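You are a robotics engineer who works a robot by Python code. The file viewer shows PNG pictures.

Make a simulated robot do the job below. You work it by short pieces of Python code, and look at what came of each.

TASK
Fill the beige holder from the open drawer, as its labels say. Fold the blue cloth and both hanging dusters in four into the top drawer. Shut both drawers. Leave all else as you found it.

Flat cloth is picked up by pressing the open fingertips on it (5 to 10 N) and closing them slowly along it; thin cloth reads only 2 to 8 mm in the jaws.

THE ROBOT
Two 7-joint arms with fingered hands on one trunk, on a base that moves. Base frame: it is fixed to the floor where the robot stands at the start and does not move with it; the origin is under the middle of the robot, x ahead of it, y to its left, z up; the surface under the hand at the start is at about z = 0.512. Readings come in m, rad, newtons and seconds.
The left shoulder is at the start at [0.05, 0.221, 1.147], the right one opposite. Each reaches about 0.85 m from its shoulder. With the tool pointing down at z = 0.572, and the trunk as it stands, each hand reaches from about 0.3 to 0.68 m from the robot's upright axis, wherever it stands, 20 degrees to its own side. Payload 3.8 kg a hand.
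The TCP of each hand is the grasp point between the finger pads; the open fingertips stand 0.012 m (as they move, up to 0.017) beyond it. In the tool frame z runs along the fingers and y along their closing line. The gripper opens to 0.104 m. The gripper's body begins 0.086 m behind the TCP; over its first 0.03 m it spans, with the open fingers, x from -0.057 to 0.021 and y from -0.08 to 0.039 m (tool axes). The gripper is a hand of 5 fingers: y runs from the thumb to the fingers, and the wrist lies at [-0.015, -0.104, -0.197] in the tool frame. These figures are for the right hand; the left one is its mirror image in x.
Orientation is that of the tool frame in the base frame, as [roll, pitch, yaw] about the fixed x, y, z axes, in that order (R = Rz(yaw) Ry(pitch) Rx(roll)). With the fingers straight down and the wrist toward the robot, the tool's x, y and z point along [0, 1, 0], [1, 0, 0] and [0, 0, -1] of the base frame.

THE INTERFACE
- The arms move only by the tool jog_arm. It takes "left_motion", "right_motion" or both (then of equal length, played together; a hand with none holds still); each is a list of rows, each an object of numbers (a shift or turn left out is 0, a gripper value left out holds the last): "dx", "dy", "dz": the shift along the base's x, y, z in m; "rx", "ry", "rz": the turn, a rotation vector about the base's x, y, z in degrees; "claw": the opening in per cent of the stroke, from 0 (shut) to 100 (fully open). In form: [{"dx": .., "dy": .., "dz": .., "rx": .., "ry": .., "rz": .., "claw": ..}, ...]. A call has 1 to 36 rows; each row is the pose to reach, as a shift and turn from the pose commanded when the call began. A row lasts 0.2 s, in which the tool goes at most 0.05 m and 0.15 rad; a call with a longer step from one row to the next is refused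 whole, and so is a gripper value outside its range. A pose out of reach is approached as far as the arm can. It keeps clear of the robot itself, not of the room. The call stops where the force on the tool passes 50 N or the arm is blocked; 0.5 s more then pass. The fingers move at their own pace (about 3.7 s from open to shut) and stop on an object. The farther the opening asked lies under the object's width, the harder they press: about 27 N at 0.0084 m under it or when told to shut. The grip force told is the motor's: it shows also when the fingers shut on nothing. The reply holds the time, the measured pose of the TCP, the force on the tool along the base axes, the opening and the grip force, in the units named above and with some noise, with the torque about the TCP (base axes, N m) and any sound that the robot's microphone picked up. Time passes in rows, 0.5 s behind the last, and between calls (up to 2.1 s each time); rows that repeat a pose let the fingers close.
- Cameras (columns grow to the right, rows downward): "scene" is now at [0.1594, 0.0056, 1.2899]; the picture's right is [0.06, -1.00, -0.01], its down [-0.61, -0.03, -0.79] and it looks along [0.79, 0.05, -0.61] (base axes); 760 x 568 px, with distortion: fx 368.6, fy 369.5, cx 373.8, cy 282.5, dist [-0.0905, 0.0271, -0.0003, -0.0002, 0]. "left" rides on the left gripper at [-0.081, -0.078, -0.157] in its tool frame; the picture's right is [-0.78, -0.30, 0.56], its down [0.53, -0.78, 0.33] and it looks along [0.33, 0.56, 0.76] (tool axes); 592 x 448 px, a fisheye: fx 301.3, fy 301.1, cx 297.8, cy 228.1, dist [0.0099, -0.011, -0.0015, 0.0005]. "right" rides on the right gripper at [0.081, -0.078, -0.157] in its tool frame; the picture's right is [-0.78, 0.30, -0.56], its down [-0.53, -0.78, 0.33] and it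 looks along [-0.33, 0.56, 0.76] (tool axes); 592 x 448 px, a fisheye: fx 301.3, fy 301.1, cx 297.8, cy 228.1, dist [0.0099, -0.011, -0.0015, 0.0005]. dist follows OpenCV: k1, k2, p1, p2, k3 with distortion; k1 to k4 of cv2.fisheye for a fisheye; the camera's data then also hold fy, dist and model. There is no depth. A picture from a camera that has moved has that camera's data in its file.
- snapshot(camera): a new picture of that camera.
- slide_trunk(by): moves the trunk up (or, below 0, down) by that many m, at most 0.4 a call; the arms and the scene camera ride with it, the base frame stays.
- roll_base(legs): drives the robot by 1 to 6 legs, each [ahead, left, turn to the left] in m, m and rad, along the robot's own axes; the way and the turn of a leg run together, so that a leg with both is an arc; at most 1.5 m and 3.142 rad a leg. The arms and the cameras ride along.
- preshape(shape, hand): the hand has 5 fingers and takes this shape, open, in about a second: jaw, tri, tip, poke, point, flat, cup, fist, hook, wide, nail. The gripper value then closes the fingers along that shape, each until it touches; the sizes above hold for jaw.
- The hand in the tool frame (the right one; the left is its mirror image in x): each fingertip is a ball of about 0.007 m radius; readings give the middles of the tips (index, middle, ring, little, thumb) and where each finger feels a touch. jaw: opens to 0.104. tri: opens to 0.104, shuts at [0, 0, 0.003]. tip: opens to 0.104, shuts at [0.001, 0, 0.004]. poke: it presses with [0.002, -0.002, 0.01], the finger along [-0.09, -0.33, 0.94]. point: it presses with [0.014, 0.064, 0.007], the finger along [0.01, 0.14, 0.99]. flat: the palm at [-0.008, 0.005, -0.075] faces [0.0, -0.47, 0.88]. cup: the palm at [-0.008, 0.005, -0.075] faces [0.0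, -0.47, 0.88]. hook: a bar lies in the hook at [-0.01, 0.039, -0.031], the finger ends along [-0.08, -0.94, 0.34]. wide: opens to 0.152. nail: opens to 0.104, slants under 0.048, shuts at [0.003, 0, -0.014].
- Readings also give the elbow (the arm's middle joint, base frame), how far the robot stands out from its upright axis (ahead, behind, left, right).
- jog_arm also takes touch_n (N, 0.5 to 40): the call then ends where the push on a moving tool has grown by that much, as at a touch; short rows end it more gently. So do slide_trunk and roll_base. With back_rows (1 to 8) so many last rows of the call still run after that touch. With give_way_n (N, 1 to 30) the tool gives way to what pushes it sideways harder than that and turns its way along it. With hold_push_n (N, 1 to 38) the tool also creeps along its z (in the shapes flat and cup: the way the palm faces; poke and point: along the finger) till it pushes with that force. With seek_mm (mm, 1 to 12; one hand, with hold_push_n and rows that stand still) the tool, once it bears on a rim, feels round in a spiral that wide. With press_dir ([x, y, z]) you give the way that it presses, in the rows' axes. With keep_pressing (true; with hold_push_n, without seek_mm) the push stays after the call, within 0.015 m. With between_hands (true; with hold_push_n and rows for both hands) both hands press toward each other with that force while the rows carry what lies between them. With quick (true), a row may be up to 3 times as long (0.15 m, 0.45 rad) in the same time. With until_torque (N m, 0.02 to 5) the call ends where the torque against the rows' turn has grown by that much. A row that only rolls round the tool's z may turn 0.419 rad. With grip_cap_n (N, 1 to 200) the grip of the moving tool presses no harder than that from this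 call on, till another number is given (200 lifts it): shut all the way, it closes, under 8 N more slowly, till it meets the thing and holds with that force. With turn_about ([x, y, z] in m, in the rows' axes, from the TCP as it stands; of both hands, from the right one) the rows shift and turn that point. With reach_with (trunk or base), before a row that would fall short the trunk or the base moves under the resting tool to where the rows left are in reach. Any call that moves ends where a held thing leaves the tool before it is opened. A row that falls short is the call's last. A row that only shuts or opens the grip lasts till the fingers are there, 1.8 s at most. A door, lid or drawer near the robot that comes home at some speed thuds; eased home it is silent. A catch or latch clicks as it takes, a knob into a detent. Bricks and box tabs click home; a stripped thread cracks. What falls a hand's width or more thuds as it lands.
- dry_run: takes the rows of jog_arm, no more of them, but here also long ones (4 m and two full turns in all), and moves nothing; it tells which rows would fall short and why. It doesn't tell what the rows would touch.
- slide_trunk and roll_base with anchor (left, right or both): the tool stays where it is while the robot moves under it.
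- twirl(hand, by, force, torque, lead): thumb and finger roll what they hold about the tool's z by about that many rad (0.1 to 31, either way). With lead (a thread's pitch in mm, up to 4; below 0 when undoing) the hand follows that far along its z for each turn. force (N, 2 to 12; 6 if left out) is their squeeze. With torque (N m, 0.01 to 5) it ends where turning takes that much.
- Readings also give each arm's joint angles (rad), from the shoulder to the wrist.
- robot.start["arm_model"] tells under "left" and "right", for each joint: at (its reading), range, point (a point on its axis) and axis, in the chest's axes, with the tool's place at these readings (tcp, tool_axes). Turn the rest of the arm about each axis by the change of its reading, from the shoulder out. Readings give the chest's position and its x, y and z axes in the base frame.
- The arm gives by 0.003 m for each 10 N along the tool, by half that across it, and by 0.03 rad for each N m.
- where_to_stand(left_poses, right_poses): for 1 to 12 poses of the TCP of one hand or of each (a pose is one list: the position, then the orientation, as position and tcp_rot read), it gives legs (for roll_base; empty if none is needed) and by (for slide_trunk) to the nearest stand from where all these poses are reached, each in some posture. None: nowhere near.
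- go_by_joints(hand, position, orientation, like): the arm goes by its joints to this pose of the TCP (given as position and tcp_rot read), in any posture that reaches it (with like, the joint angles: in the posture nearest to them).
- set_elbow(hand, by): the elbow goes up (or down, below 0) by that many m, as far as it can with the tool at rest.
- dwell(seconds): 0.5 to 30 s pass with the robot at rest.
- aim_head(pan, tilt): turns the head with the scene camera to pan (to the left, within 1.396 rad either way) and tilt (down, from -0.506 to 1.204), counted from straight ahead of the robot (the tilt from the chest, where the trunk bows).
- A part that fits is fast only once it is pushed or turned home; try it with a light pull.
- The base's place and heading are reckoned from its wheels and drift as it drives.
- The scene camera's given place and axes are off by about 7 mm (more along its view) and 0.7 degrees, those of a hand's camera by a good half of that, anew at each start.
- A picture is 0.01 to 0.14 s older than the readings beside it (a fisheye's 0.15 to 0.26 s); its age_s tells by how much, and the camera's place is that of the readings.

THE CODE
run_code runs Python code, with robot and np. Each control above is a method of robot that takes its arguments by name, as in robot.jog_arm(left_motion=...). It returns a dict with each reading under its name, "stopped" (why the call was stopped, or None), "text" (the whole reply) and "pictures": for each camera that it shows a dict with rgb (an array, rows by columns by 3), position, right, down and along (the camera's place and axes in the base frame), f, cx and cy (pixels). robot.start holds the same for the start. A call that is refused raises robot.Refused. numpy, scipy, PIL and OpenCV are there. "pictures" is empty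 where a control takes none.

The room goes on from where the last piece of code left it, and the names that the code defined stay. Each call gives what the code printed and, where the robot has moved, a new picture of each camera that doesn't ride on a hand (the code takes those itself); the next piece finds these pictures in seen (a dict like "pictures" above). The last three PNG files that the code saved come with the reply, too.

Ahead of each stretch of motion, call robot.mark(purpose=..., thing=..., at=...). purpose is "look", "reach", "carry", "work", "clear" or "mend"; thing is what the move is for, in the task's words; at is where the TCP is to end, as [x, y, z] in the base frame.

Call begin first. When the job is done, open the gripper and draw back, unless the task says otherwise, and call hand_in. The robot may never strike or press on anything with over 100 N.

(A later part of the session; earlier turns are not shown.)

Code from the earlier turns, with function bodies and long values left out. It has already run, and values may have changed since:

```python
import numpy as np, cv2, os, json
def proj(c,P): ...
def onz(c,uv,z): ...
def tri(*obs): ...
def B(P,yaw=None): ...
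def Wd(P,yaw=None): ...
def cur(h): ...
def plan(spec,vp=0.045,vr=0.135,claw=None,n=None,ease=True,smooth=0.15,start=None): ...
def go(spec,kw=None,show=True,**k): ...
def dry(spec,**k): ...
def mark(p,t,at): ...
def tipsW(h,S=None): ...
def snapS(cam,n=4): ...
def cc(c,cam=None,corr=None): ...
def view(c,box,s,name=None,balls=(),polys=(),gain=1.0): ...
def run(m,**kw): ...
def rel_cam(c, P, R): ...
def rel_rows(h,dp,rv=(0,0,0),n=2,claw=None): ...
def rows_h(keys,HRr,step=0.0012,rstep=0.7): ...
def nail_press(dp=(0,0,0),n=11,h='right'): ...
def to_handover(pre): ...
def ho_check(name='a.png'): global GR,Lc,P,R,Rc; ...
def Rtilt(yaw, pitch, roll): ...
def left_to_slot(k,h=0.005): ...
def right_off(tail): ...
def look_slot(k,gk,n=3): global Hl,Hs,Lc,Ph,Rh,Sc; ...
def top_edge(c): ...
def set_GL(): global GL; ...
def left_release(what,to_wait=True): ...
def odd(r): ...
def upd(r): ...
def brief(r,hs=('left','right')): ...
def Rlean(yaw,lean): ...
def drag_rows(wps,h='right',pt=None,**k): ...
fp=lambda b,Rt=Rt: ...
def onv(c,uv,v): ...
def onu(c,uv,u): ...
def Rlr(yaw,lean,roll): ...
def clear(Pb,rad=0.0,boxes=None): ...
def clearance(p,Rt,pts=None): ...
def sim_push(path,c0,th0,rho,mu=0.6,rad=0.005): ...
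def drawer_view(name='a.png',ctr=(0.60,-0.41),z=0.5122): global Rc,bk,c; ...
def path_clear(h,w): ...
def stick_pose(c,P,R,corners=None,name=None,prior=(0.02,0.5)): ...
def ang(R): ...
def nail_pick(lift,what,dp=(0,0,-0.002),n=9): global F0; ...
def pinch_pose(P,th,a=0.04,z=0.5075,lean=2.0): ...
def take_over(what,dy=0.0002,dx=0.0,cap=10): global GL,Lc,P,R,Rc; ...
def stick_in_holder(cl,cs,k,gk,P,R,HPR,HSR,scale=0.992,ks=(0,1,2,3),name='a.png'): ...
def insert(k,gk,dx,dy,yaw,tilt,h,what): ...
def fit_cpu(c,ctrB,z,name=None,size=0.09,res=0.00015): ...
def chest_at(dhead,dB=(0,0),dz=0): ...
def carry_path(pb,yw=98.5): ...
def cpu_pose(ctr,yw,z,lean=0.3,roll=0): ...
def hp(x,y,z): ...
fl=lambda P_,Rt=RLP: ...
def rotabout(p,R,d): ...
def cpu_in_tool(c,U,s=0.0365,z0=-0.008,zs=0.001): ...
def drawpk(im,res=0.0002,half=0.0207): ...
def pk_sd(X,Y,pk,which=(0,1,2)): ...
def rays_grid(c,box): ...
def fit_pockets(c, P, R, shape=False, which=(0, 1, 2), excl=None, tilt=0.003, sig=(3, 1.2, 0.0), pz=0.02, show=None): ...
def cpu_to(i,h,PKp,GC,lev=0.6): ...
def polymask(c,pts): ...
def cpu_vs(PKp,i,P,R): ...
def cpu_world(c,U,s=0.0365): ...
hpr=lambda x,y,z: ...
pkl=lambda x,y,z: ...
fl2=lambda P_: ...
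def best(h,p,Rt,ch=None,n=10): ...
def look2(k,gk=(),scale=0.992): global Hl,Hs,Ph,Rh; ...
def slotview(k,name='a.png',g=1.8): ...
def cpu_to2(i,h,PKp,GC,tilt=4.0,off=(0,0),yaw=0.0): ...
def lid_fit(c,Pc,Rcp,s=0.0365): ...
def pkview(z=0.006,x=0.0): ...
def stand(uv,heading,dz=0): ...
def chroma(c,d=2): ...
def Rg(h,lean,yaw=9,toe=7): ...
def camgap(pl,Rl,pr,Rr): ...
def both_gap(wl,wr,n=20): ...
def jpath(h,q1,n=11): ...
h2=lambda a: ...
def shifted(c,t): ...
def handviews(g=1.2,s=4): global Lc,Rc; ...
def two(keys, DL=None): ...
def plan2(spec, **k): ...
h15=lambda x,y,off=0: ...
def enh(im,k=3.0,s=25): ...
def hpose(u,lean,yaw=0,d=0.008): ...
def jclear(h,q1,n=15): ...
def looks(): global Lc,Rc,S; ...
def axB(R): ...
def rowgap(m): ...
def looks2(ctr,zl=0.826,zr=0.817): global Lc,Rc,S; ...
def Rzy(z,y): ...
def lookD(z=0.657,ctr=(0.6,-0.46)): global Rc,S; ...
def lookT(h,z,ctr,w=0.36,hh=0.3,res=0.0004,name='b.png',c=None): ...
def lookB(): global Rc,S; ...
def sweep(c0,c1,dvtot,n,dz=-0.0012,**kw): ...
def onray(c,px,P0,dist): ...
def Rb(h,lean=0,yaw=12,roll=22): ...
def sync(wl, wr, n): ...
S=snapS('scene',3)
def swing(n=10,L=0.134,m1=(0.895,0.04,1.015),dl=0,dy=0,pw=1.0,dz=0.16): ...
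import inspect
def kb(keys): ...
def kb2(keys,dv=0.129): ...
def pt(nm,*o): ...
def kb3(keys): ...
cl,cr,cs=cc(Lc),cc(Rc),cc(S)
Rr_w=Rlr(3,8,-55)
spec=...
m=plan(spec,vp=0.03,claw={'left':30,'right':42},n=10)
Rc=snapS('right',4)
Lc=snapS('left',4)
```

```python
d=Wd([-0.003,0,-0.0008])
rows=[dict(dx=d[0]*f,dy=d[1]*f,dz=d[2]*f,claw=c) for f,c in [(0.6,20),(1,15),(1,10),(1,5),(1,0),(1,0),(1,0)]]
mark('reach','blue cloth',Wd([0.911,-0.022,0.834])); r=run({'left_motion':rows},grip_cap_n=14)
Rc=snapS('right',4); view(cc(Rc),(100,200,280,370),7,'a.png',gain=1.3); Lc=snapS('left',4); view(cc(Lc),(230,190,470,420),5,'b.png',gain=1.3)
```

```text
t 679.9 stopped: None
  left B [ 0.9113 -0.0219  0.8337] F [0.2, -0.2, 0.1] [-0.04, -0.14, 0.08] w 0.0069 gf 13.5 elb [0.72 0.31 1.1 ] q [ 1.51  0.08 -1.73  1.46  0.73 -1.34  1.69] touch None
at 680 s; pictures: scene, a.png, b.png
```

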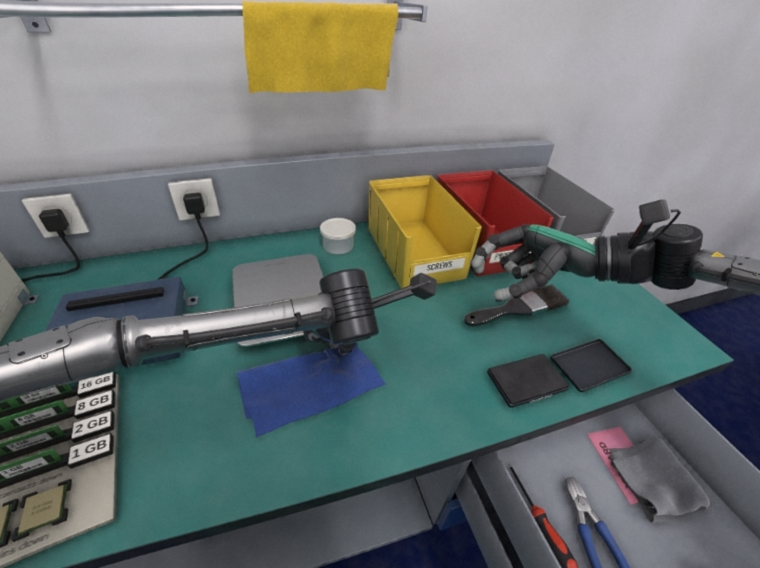

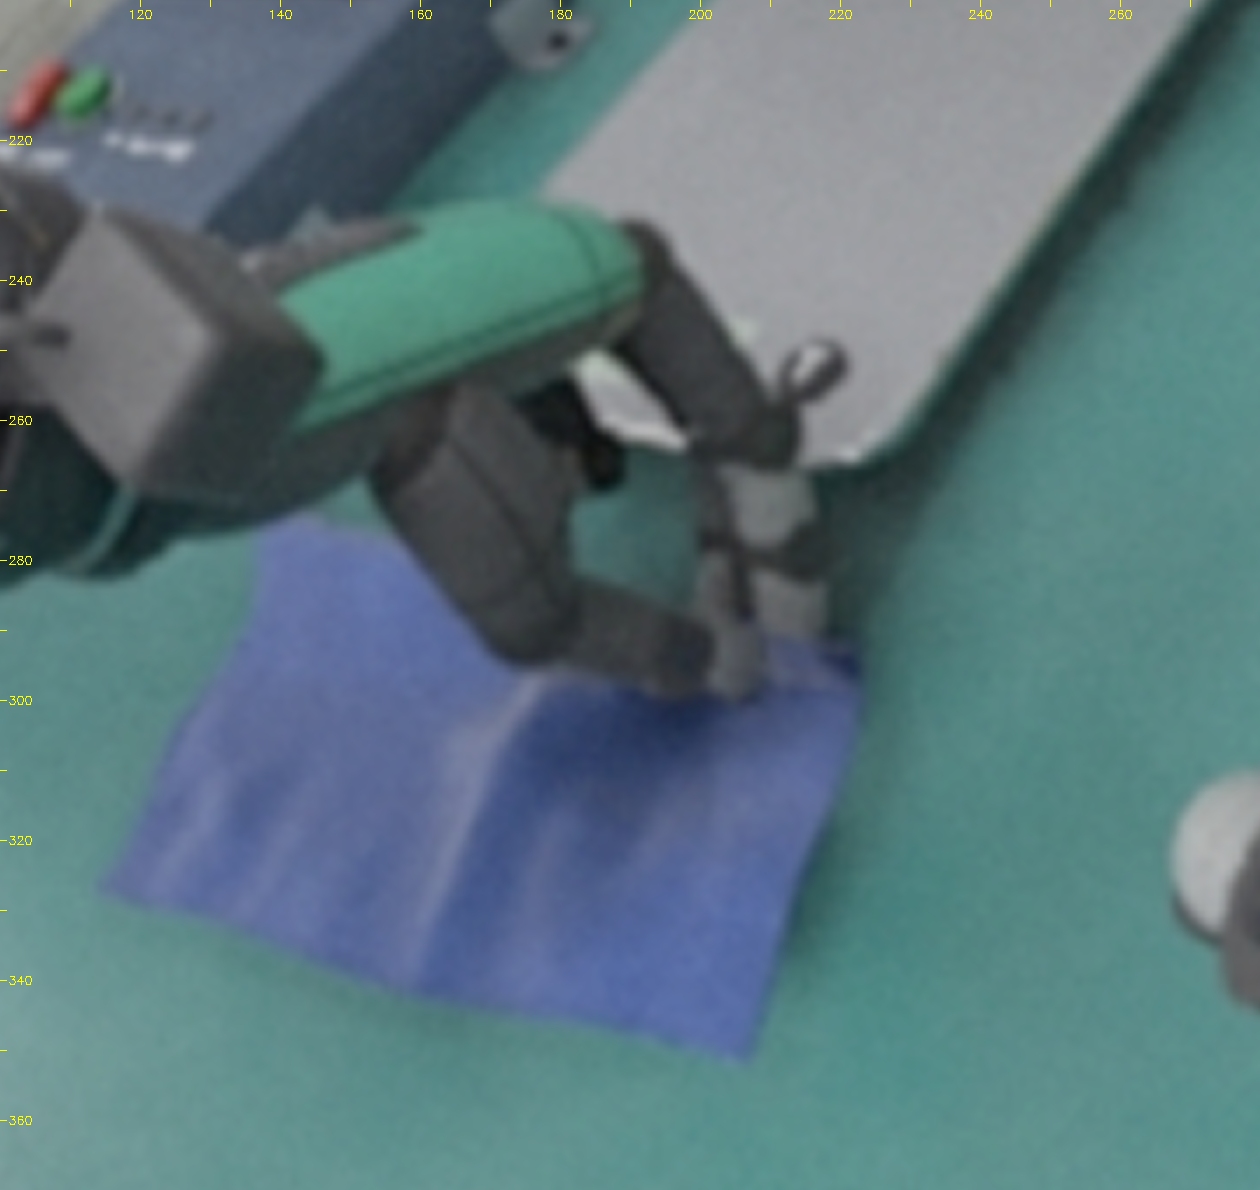

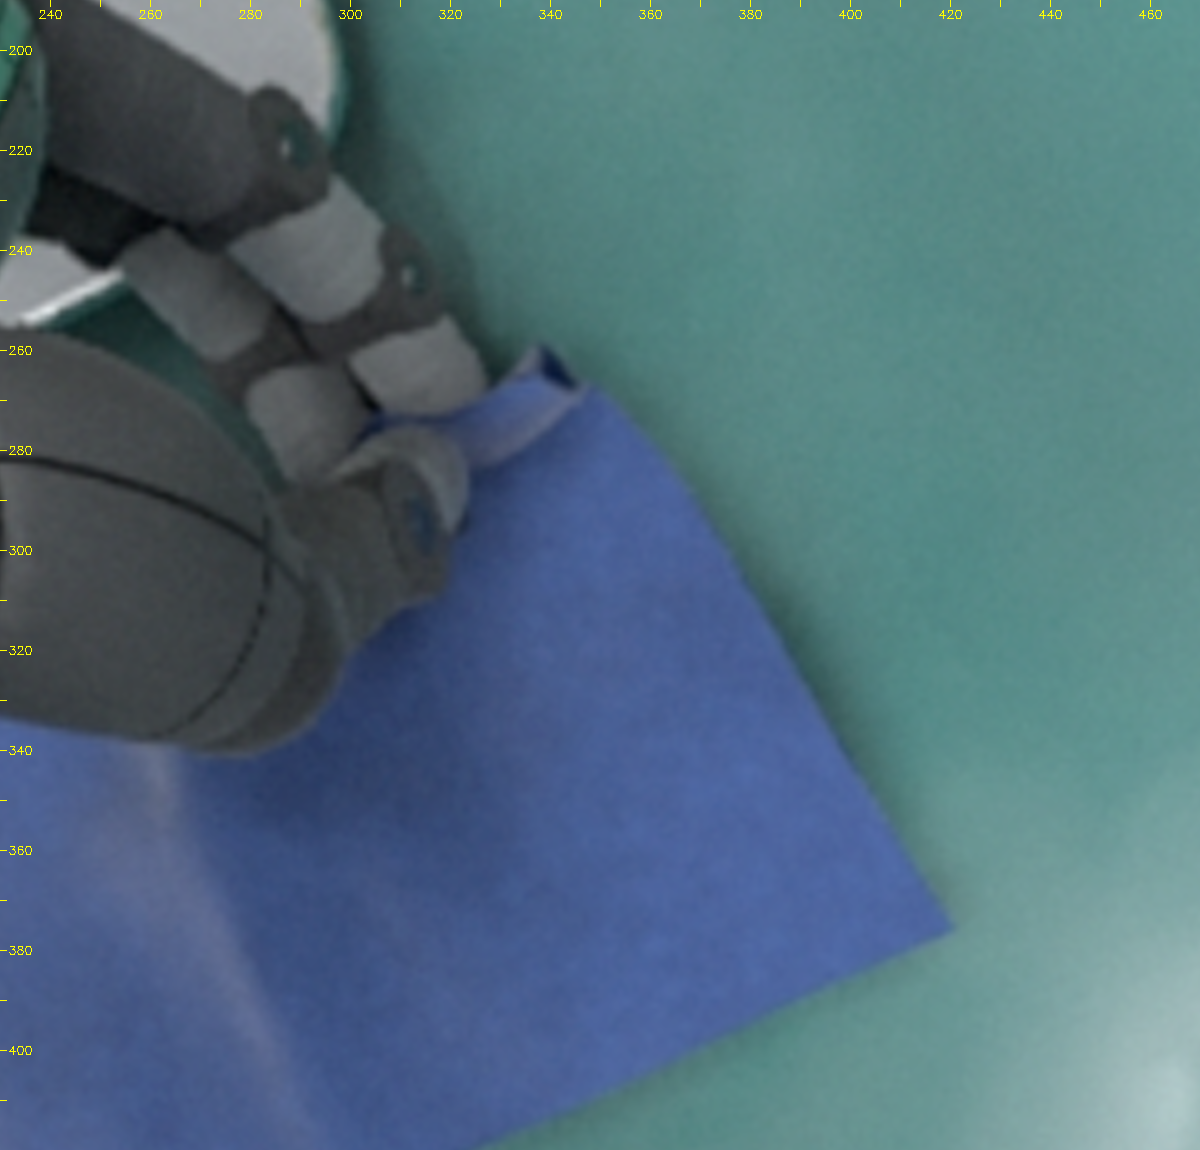

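```python
spec={'left':[(Wd([0.90,-0.018,0.875]),Rlr(6,0,16)),(Wd([0.866,-0.012,0.93]),Rlr(3,0,38))]}
dry(spec,vp=0.02)
mark('work','blue cloth',spec['left'][-1][0]); r=go(spec,vp=0.02)
looks2(None); view(cc(Rc),(90,160,290,370),6.5,'b.png',gain=1.3); view(S,(220,260,440,450),6,'c.png',gain=1.3)
```

```text
7 rows: every row is in reach
left fingertips at the last pose, as now bent (base frame): [[0.863, 0.146, 0.932], [0.858, 0.159, 0.921], [0.833, 0.209, 0.965], [0.83, 0.221, 0.962], [0.849, 0.15, 0.93]]
t 681.8 stopped: None
  left B [ 0.8652 -0.012   0.9301] F [-0.3, -0.2, -0.9]  w 0.0064 gf 13.9 elb [0.69 0.44 1.08] q [ 1.42  0.55 -1.53  2.01  0.58 -1.01  1.95] touch None
at 682 s; pictures: scene, a.png, b.png, c.png
```

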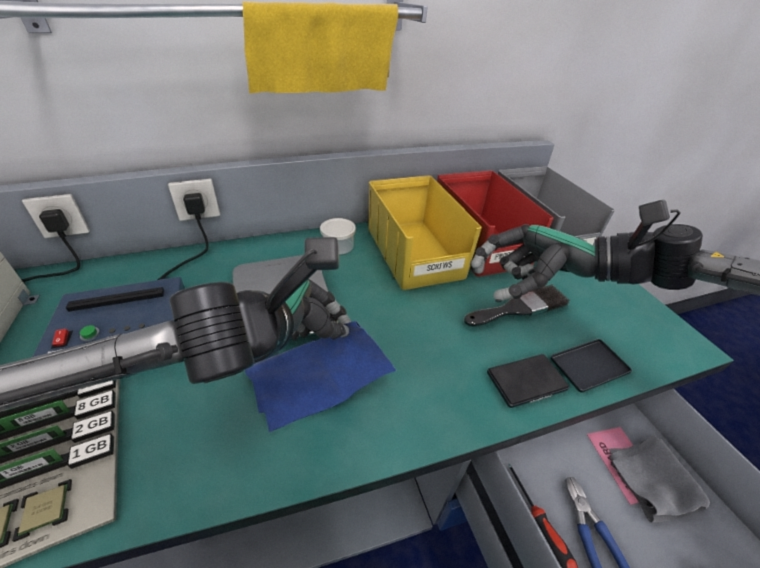

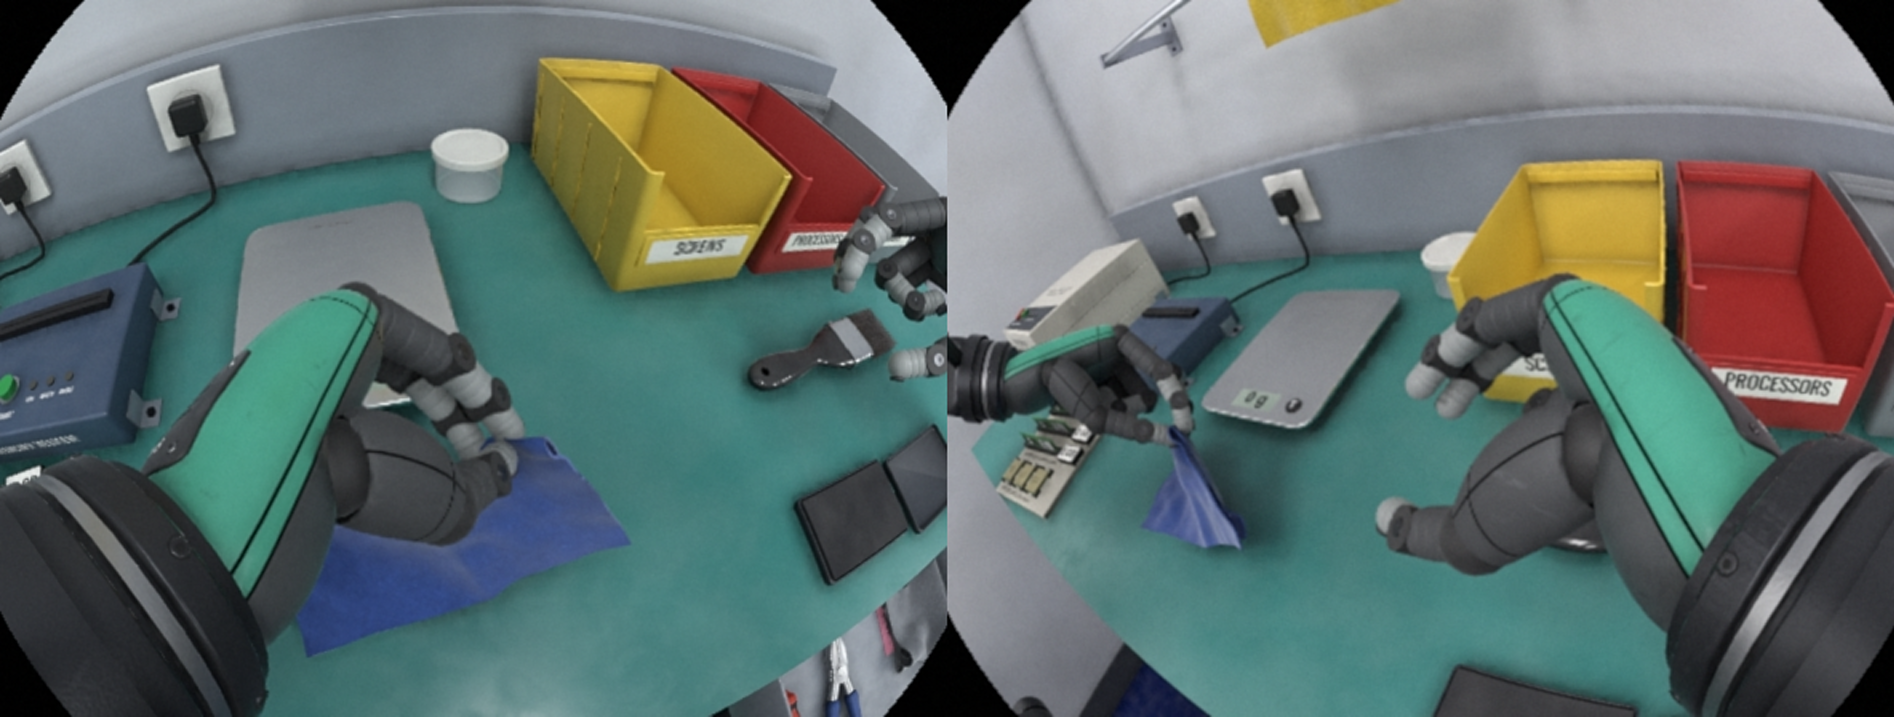

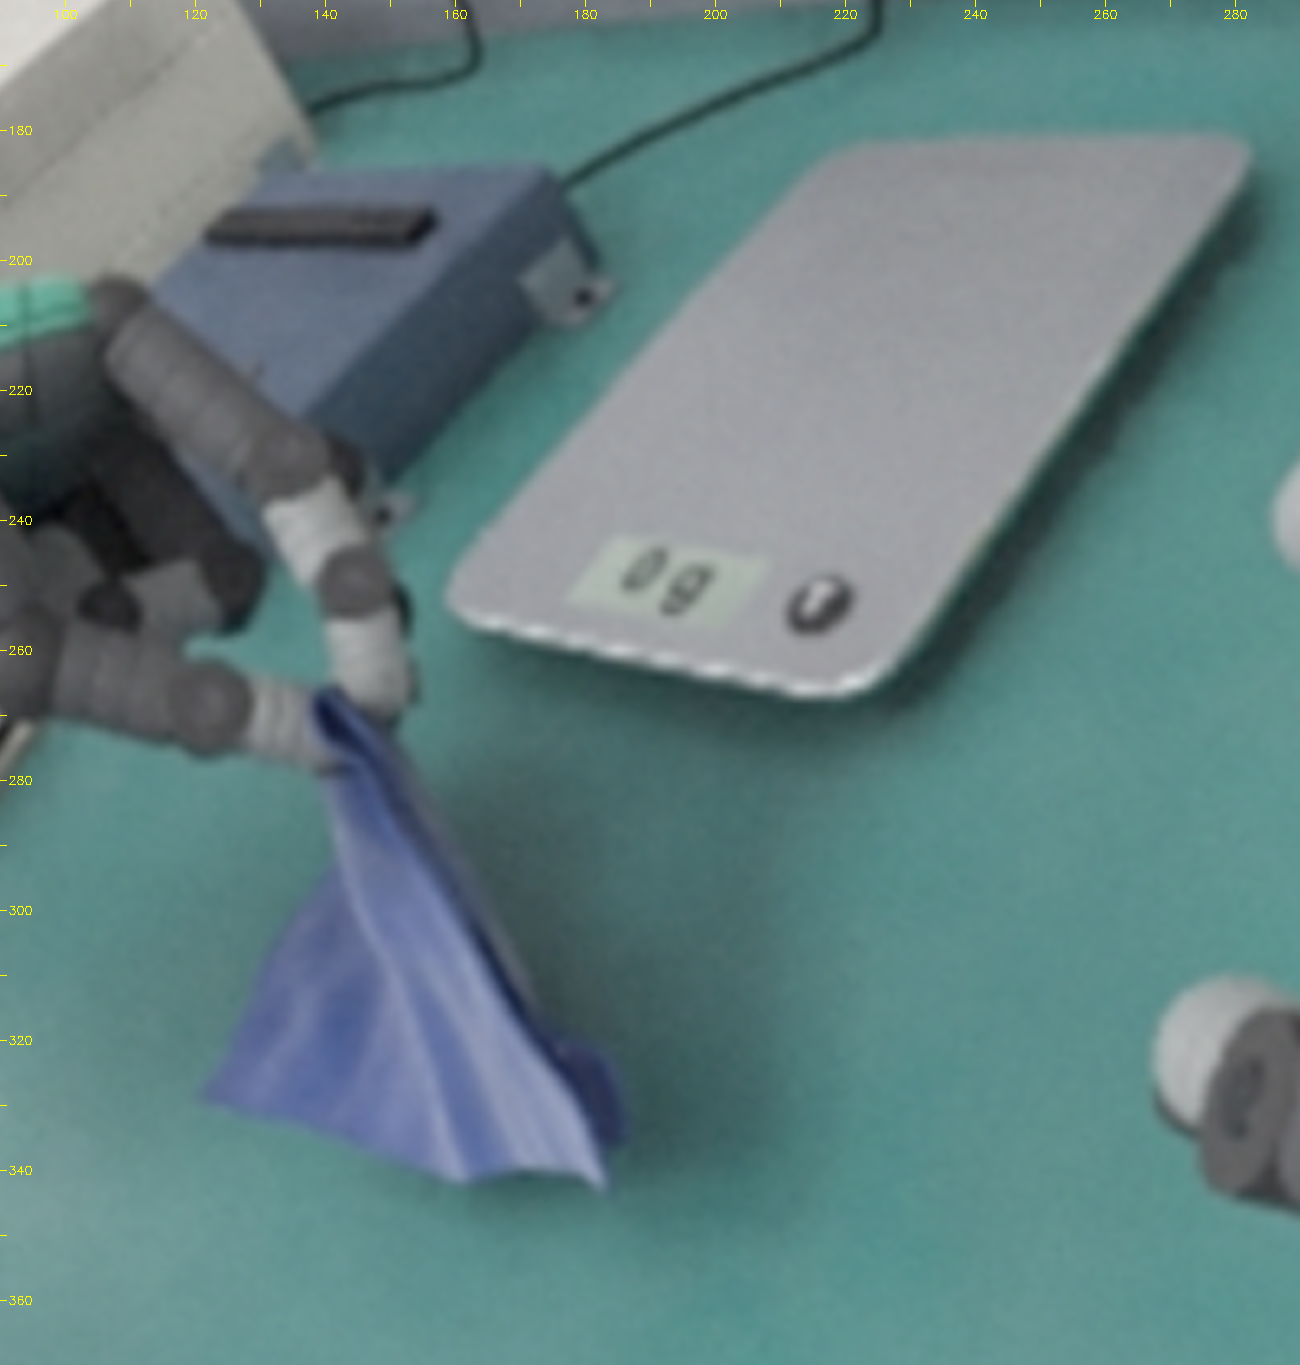

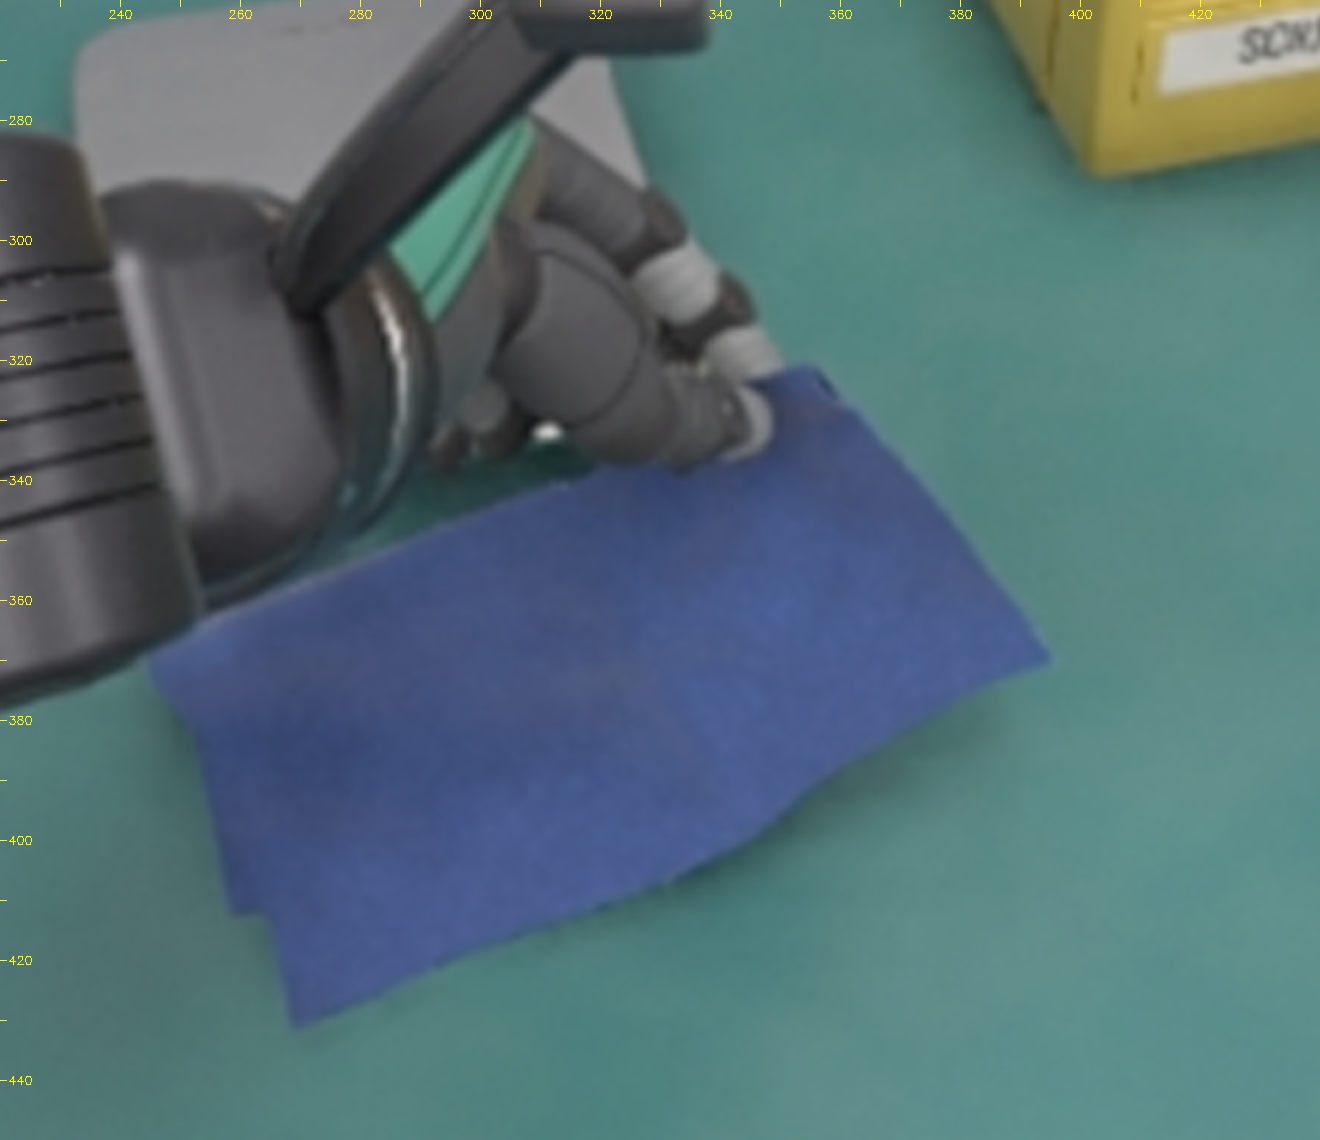

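```python
cl,cr,cs=cc(Lc),cc(Rc),cc(S)
view(cl,(280,240,420,380),9,'a.png',gain=1.3)
A=pt('top l-r',(cl,(339.5,273.5)),(cr,(140.5,266.5))); A2=pt('top s-r',(cs,(355.5,321)),(cr,(140.5,266.5)))
Cc=pt('corner l-r',(cl,(394,339.5)),(cr,(183.5,343.5))); pt('corner s-r',(cs,(395,369.5)),(cr,(183.5,343.5)))
# edge points: intersect left-camera edge rays with the right-camera edge curve
eR=np.array([(143.5,275),(150,286),(160,303),(170,317),(178,330),(183.5,343.5)])
eL=np.array([(350,284),(363,297),(375,311),(386,327)])
for a in eL:
    best=min(((tri((cl,a),(cr,eR[i]+(eR[i+1]-eR[i])*f))) for i in range(len(eR)-1) for f in np.linspace(0,1,20)),key=lambda o:abs(o[1][0]-0.0))
    print(a,B(best[0]).round(4),best[1])
print(B(cr['position']),B(cl['position']))
```

```text
top l-r [ 0.8598 -0.0308  0.9404] [0.0047, 0.0047]
top s-r [ 0.8583 -0.0282  0.939 ] [0.0027, 0.0027]
corner l-r [ 0.8211 -0.0801  0.8677] [0.0053, 0.0053]
corner s-r [ 0.8193 -0.0768  0.8663] [0.0035, 0.0035]
[350 284] [ 0.854  -0.0371  0.9342] [0.0045, 0.0045]
[363 297] [ 0.8479 -0.0427  0.9352] [0.0001, 0.0001]
[375 311] [ 0.8409 -0.0528  0.9202] [0.0, 0.0]
[386 327] [ 0.8324 -0.0645  0.9001] [0.0001, 0.0001]
[ 0.7642 -0.316   1.1081] [0.7892 0.021  1.1061]
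at 682 s; pictures: a.png
```

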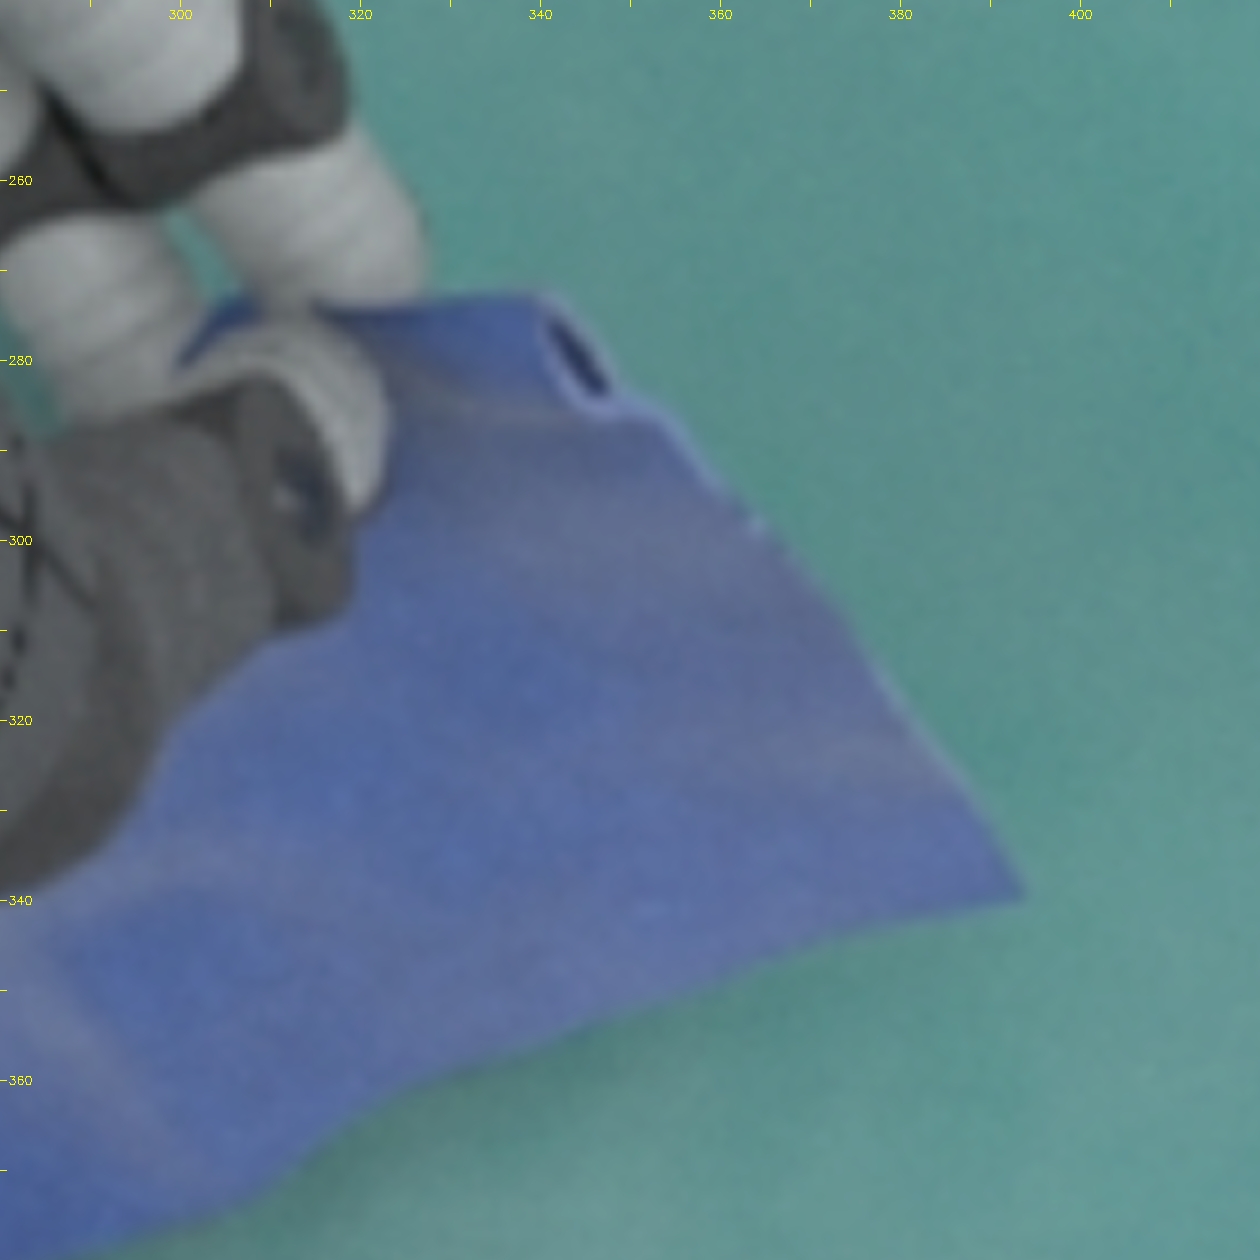

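```python
zt=np.array([0.16,0.78,-0.60]); zt/=np.linalg.norm(zt); yt=np.array([0.91,-0.34,-0.2])
Rs=Rzy(zt,yt); M=np.array([0.839,-0.056,0.902]); G=M+0.022*zt
spec={'right':[(Wd(M-0.075*zt),Rs),(Wd(M-0.025*zt),Rs)]}
r=dry(spec,vp=0.03); print(camgap(*cur('left'),Wd(G),Rs)); print(axB(Rs))
if r['text'].startswith('every row'):
    mark('reach','blue cloth',Wd(G)); r=go(spec,vp=0.03,claw={'right':42})
    looks2(None); tp=[Wd(G)+Rs.apply(p) for p in ([0.006,0.029,0.003],[-0.011,0.029,0.003],[0,-0.029,0.003])]
    view(cc(Rc),(170,170,390,400),6,'b.png',gain=1.3,balls=[(p,0.007) for p in tp]) if False else view(cc(Rc),(170,170,390,400),6,'b.png',gain=1.3)
    print([np.round(proj(cc(Rc),p),1) for p in tp],proj(cc(Rc),Wd(G)),proj(cc(Rc),Wd(M)))
```

```text
7 rows: every row is in reach
right fingertips at the last pose, as now bent (base frame): [[0.864, 0.088, 0.916], [0.86, 0.078, 0.902], [0.82, 0.027, 0.932], [0.816, 0.015, 0.927], [0.806, 0.091, 0.92]]
0.057
[[ 0.36  0.52  0.77]
 [ 0.92 -0.34 -0.2 ]
 [ 0.16  0.78 -0.6 ]]
t 684.4 stopped: None
  right B [ 0.8345 -0.0754  0.9169] F [-0.9, 0.1, 0.1]  w 0.0428 gf 0.0 elb [ 0.52 -0.4   1.23] q [-0.46  1.94  0.1   2.34  0.15 -0.33  2.82] touch None
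[array([268.1, 257.8]), array([284.7, 268.1]), array([247.9, 326.1])] [263.323 291.786] [277.8027 286.7659]
at 684 s; pictures: scene, a.png, b.png
```

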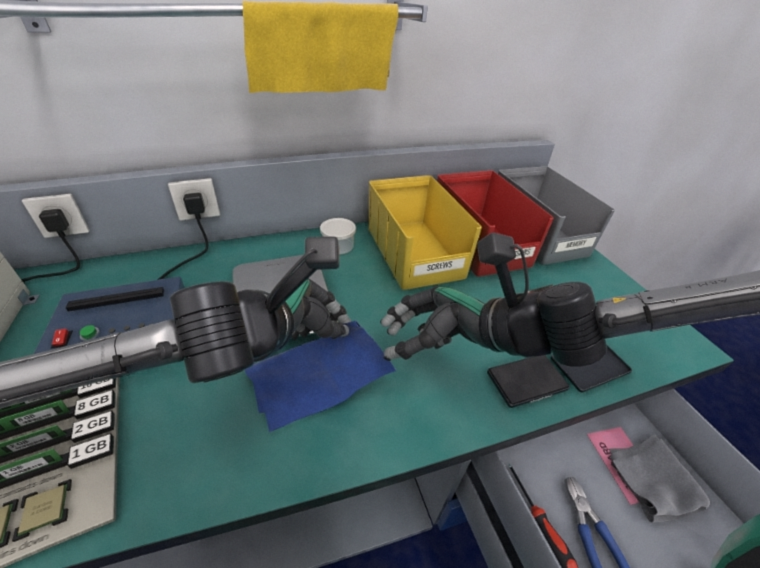

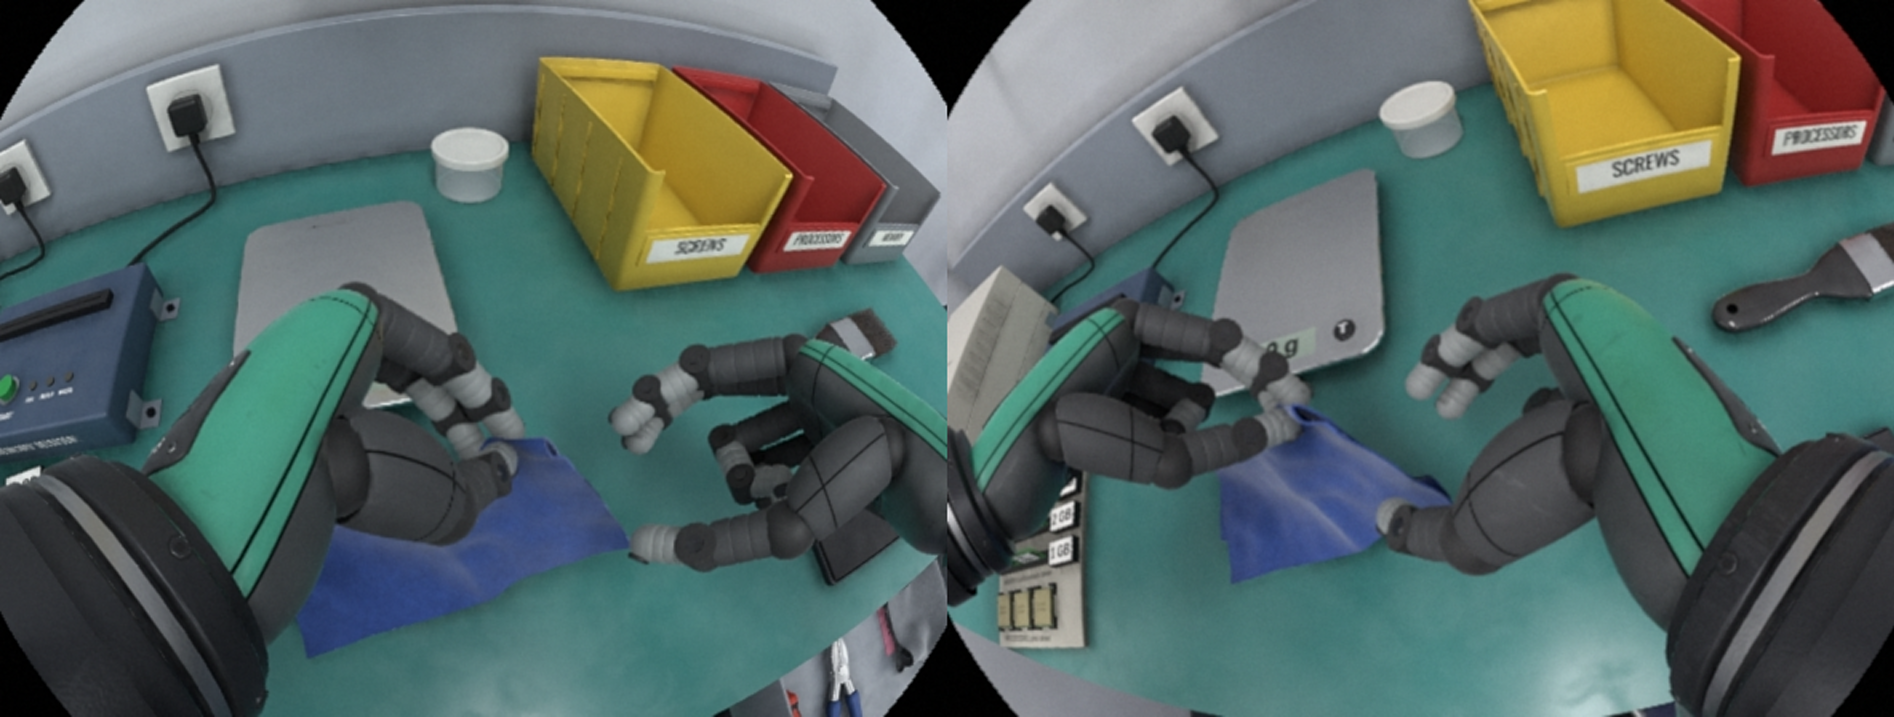

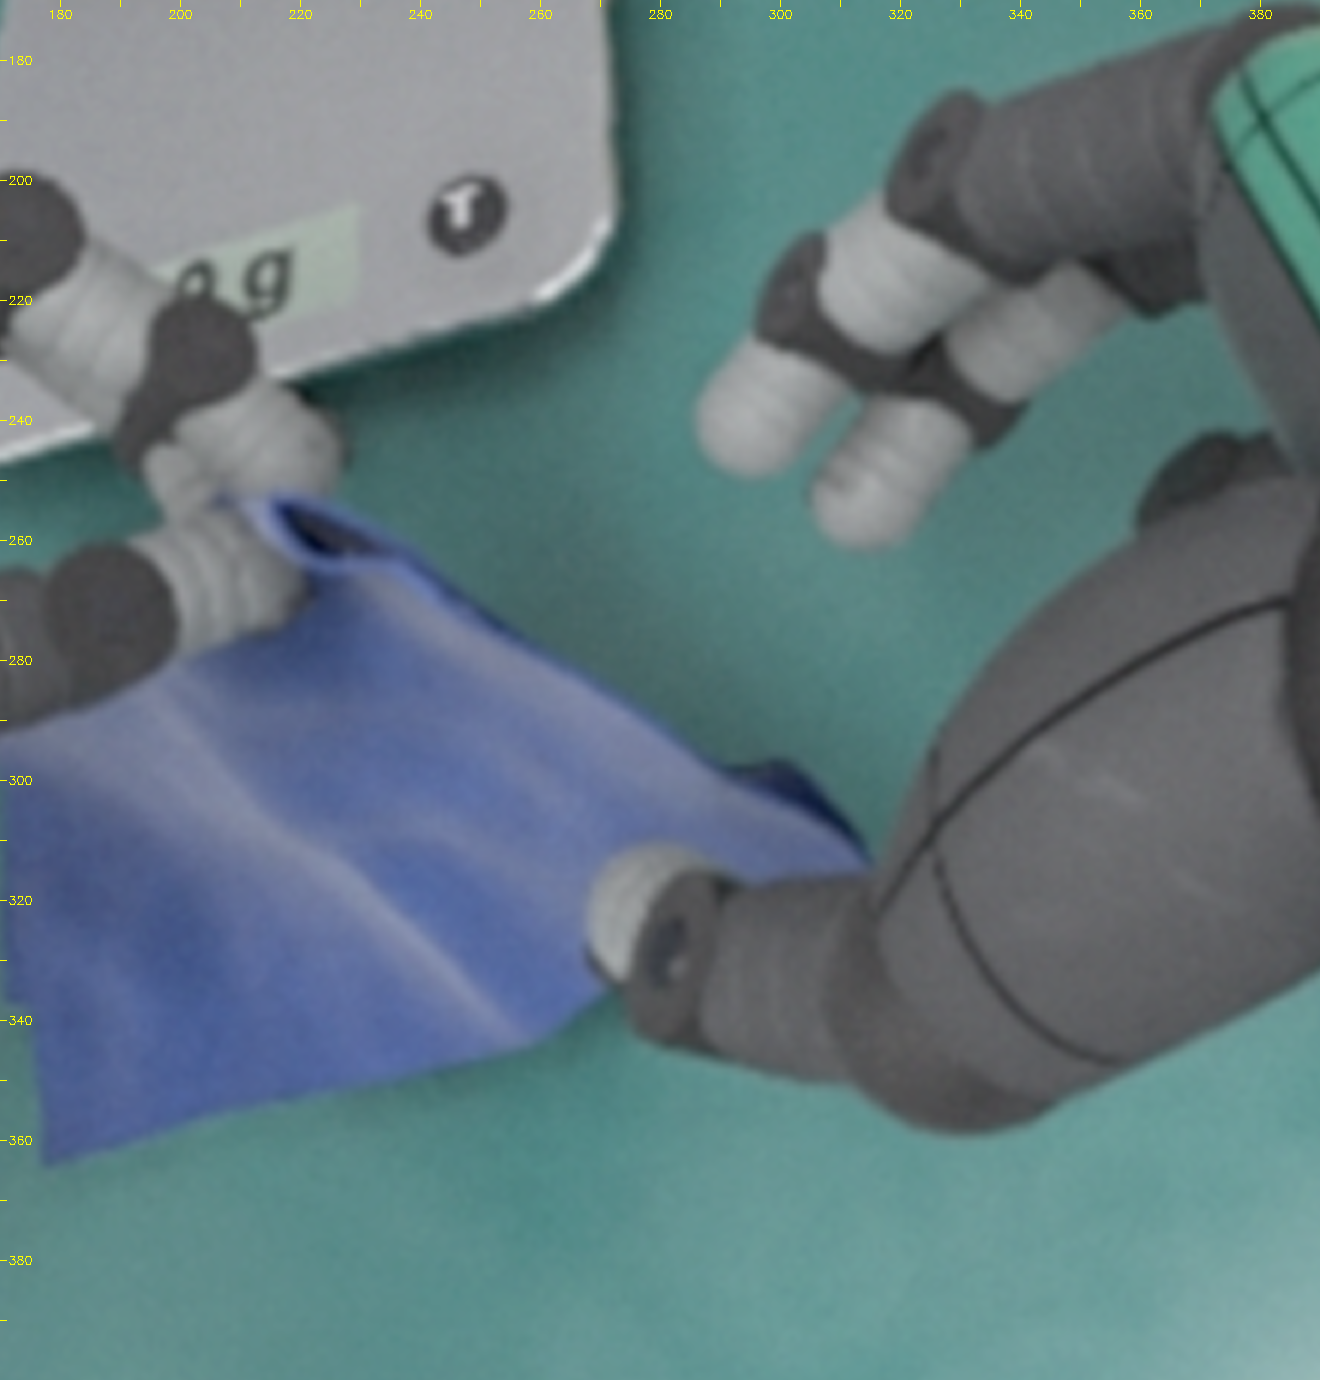

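```python
pt('top r-r',(cr,(140.5,266.5)),(cc(Rc),(217,253)))
G=M+0.024*zt+np.array([0.002,0.001,0.0])
r=go({'right':[(Wd(G),Rs)]},vp=0.015)
r=run({'right_motion':[{'claw':0}]},grip_cap_n=16)
looks2(None); view(cc(Rc),(150,170,390,400),5.5,'b.png',gain=1.3)
```

```text
top r-r [ 0.8569 -0.0275  0.9368] [0.0004, 0.0004]
t 685.7 stopped: None
  right B [ 0.8456 -0.0355  0.8873] F [-0.9, 0.3, 0.2]  w 0.0428 gf 0.2 elb [ 0.56 -0.39  1.2 ] q [-0.96  1.99  0.54  2.28  0.1  -0.46  2.86] touch None
t 688.4 stopped: None
  right B [ 0.8458 -0.0357  0.8878] F [0.0, 1.0, 2.0] [-1.0, 0.33, 0.6] w 0.0 gf 16.0 elb [ 0.56 -0.39  1.2 ] q [-0.96  1.99  0.54  2.28  0.1  -0.46  2.86] touch None
at 689 s; pictures: scene, a.png, b.png
```

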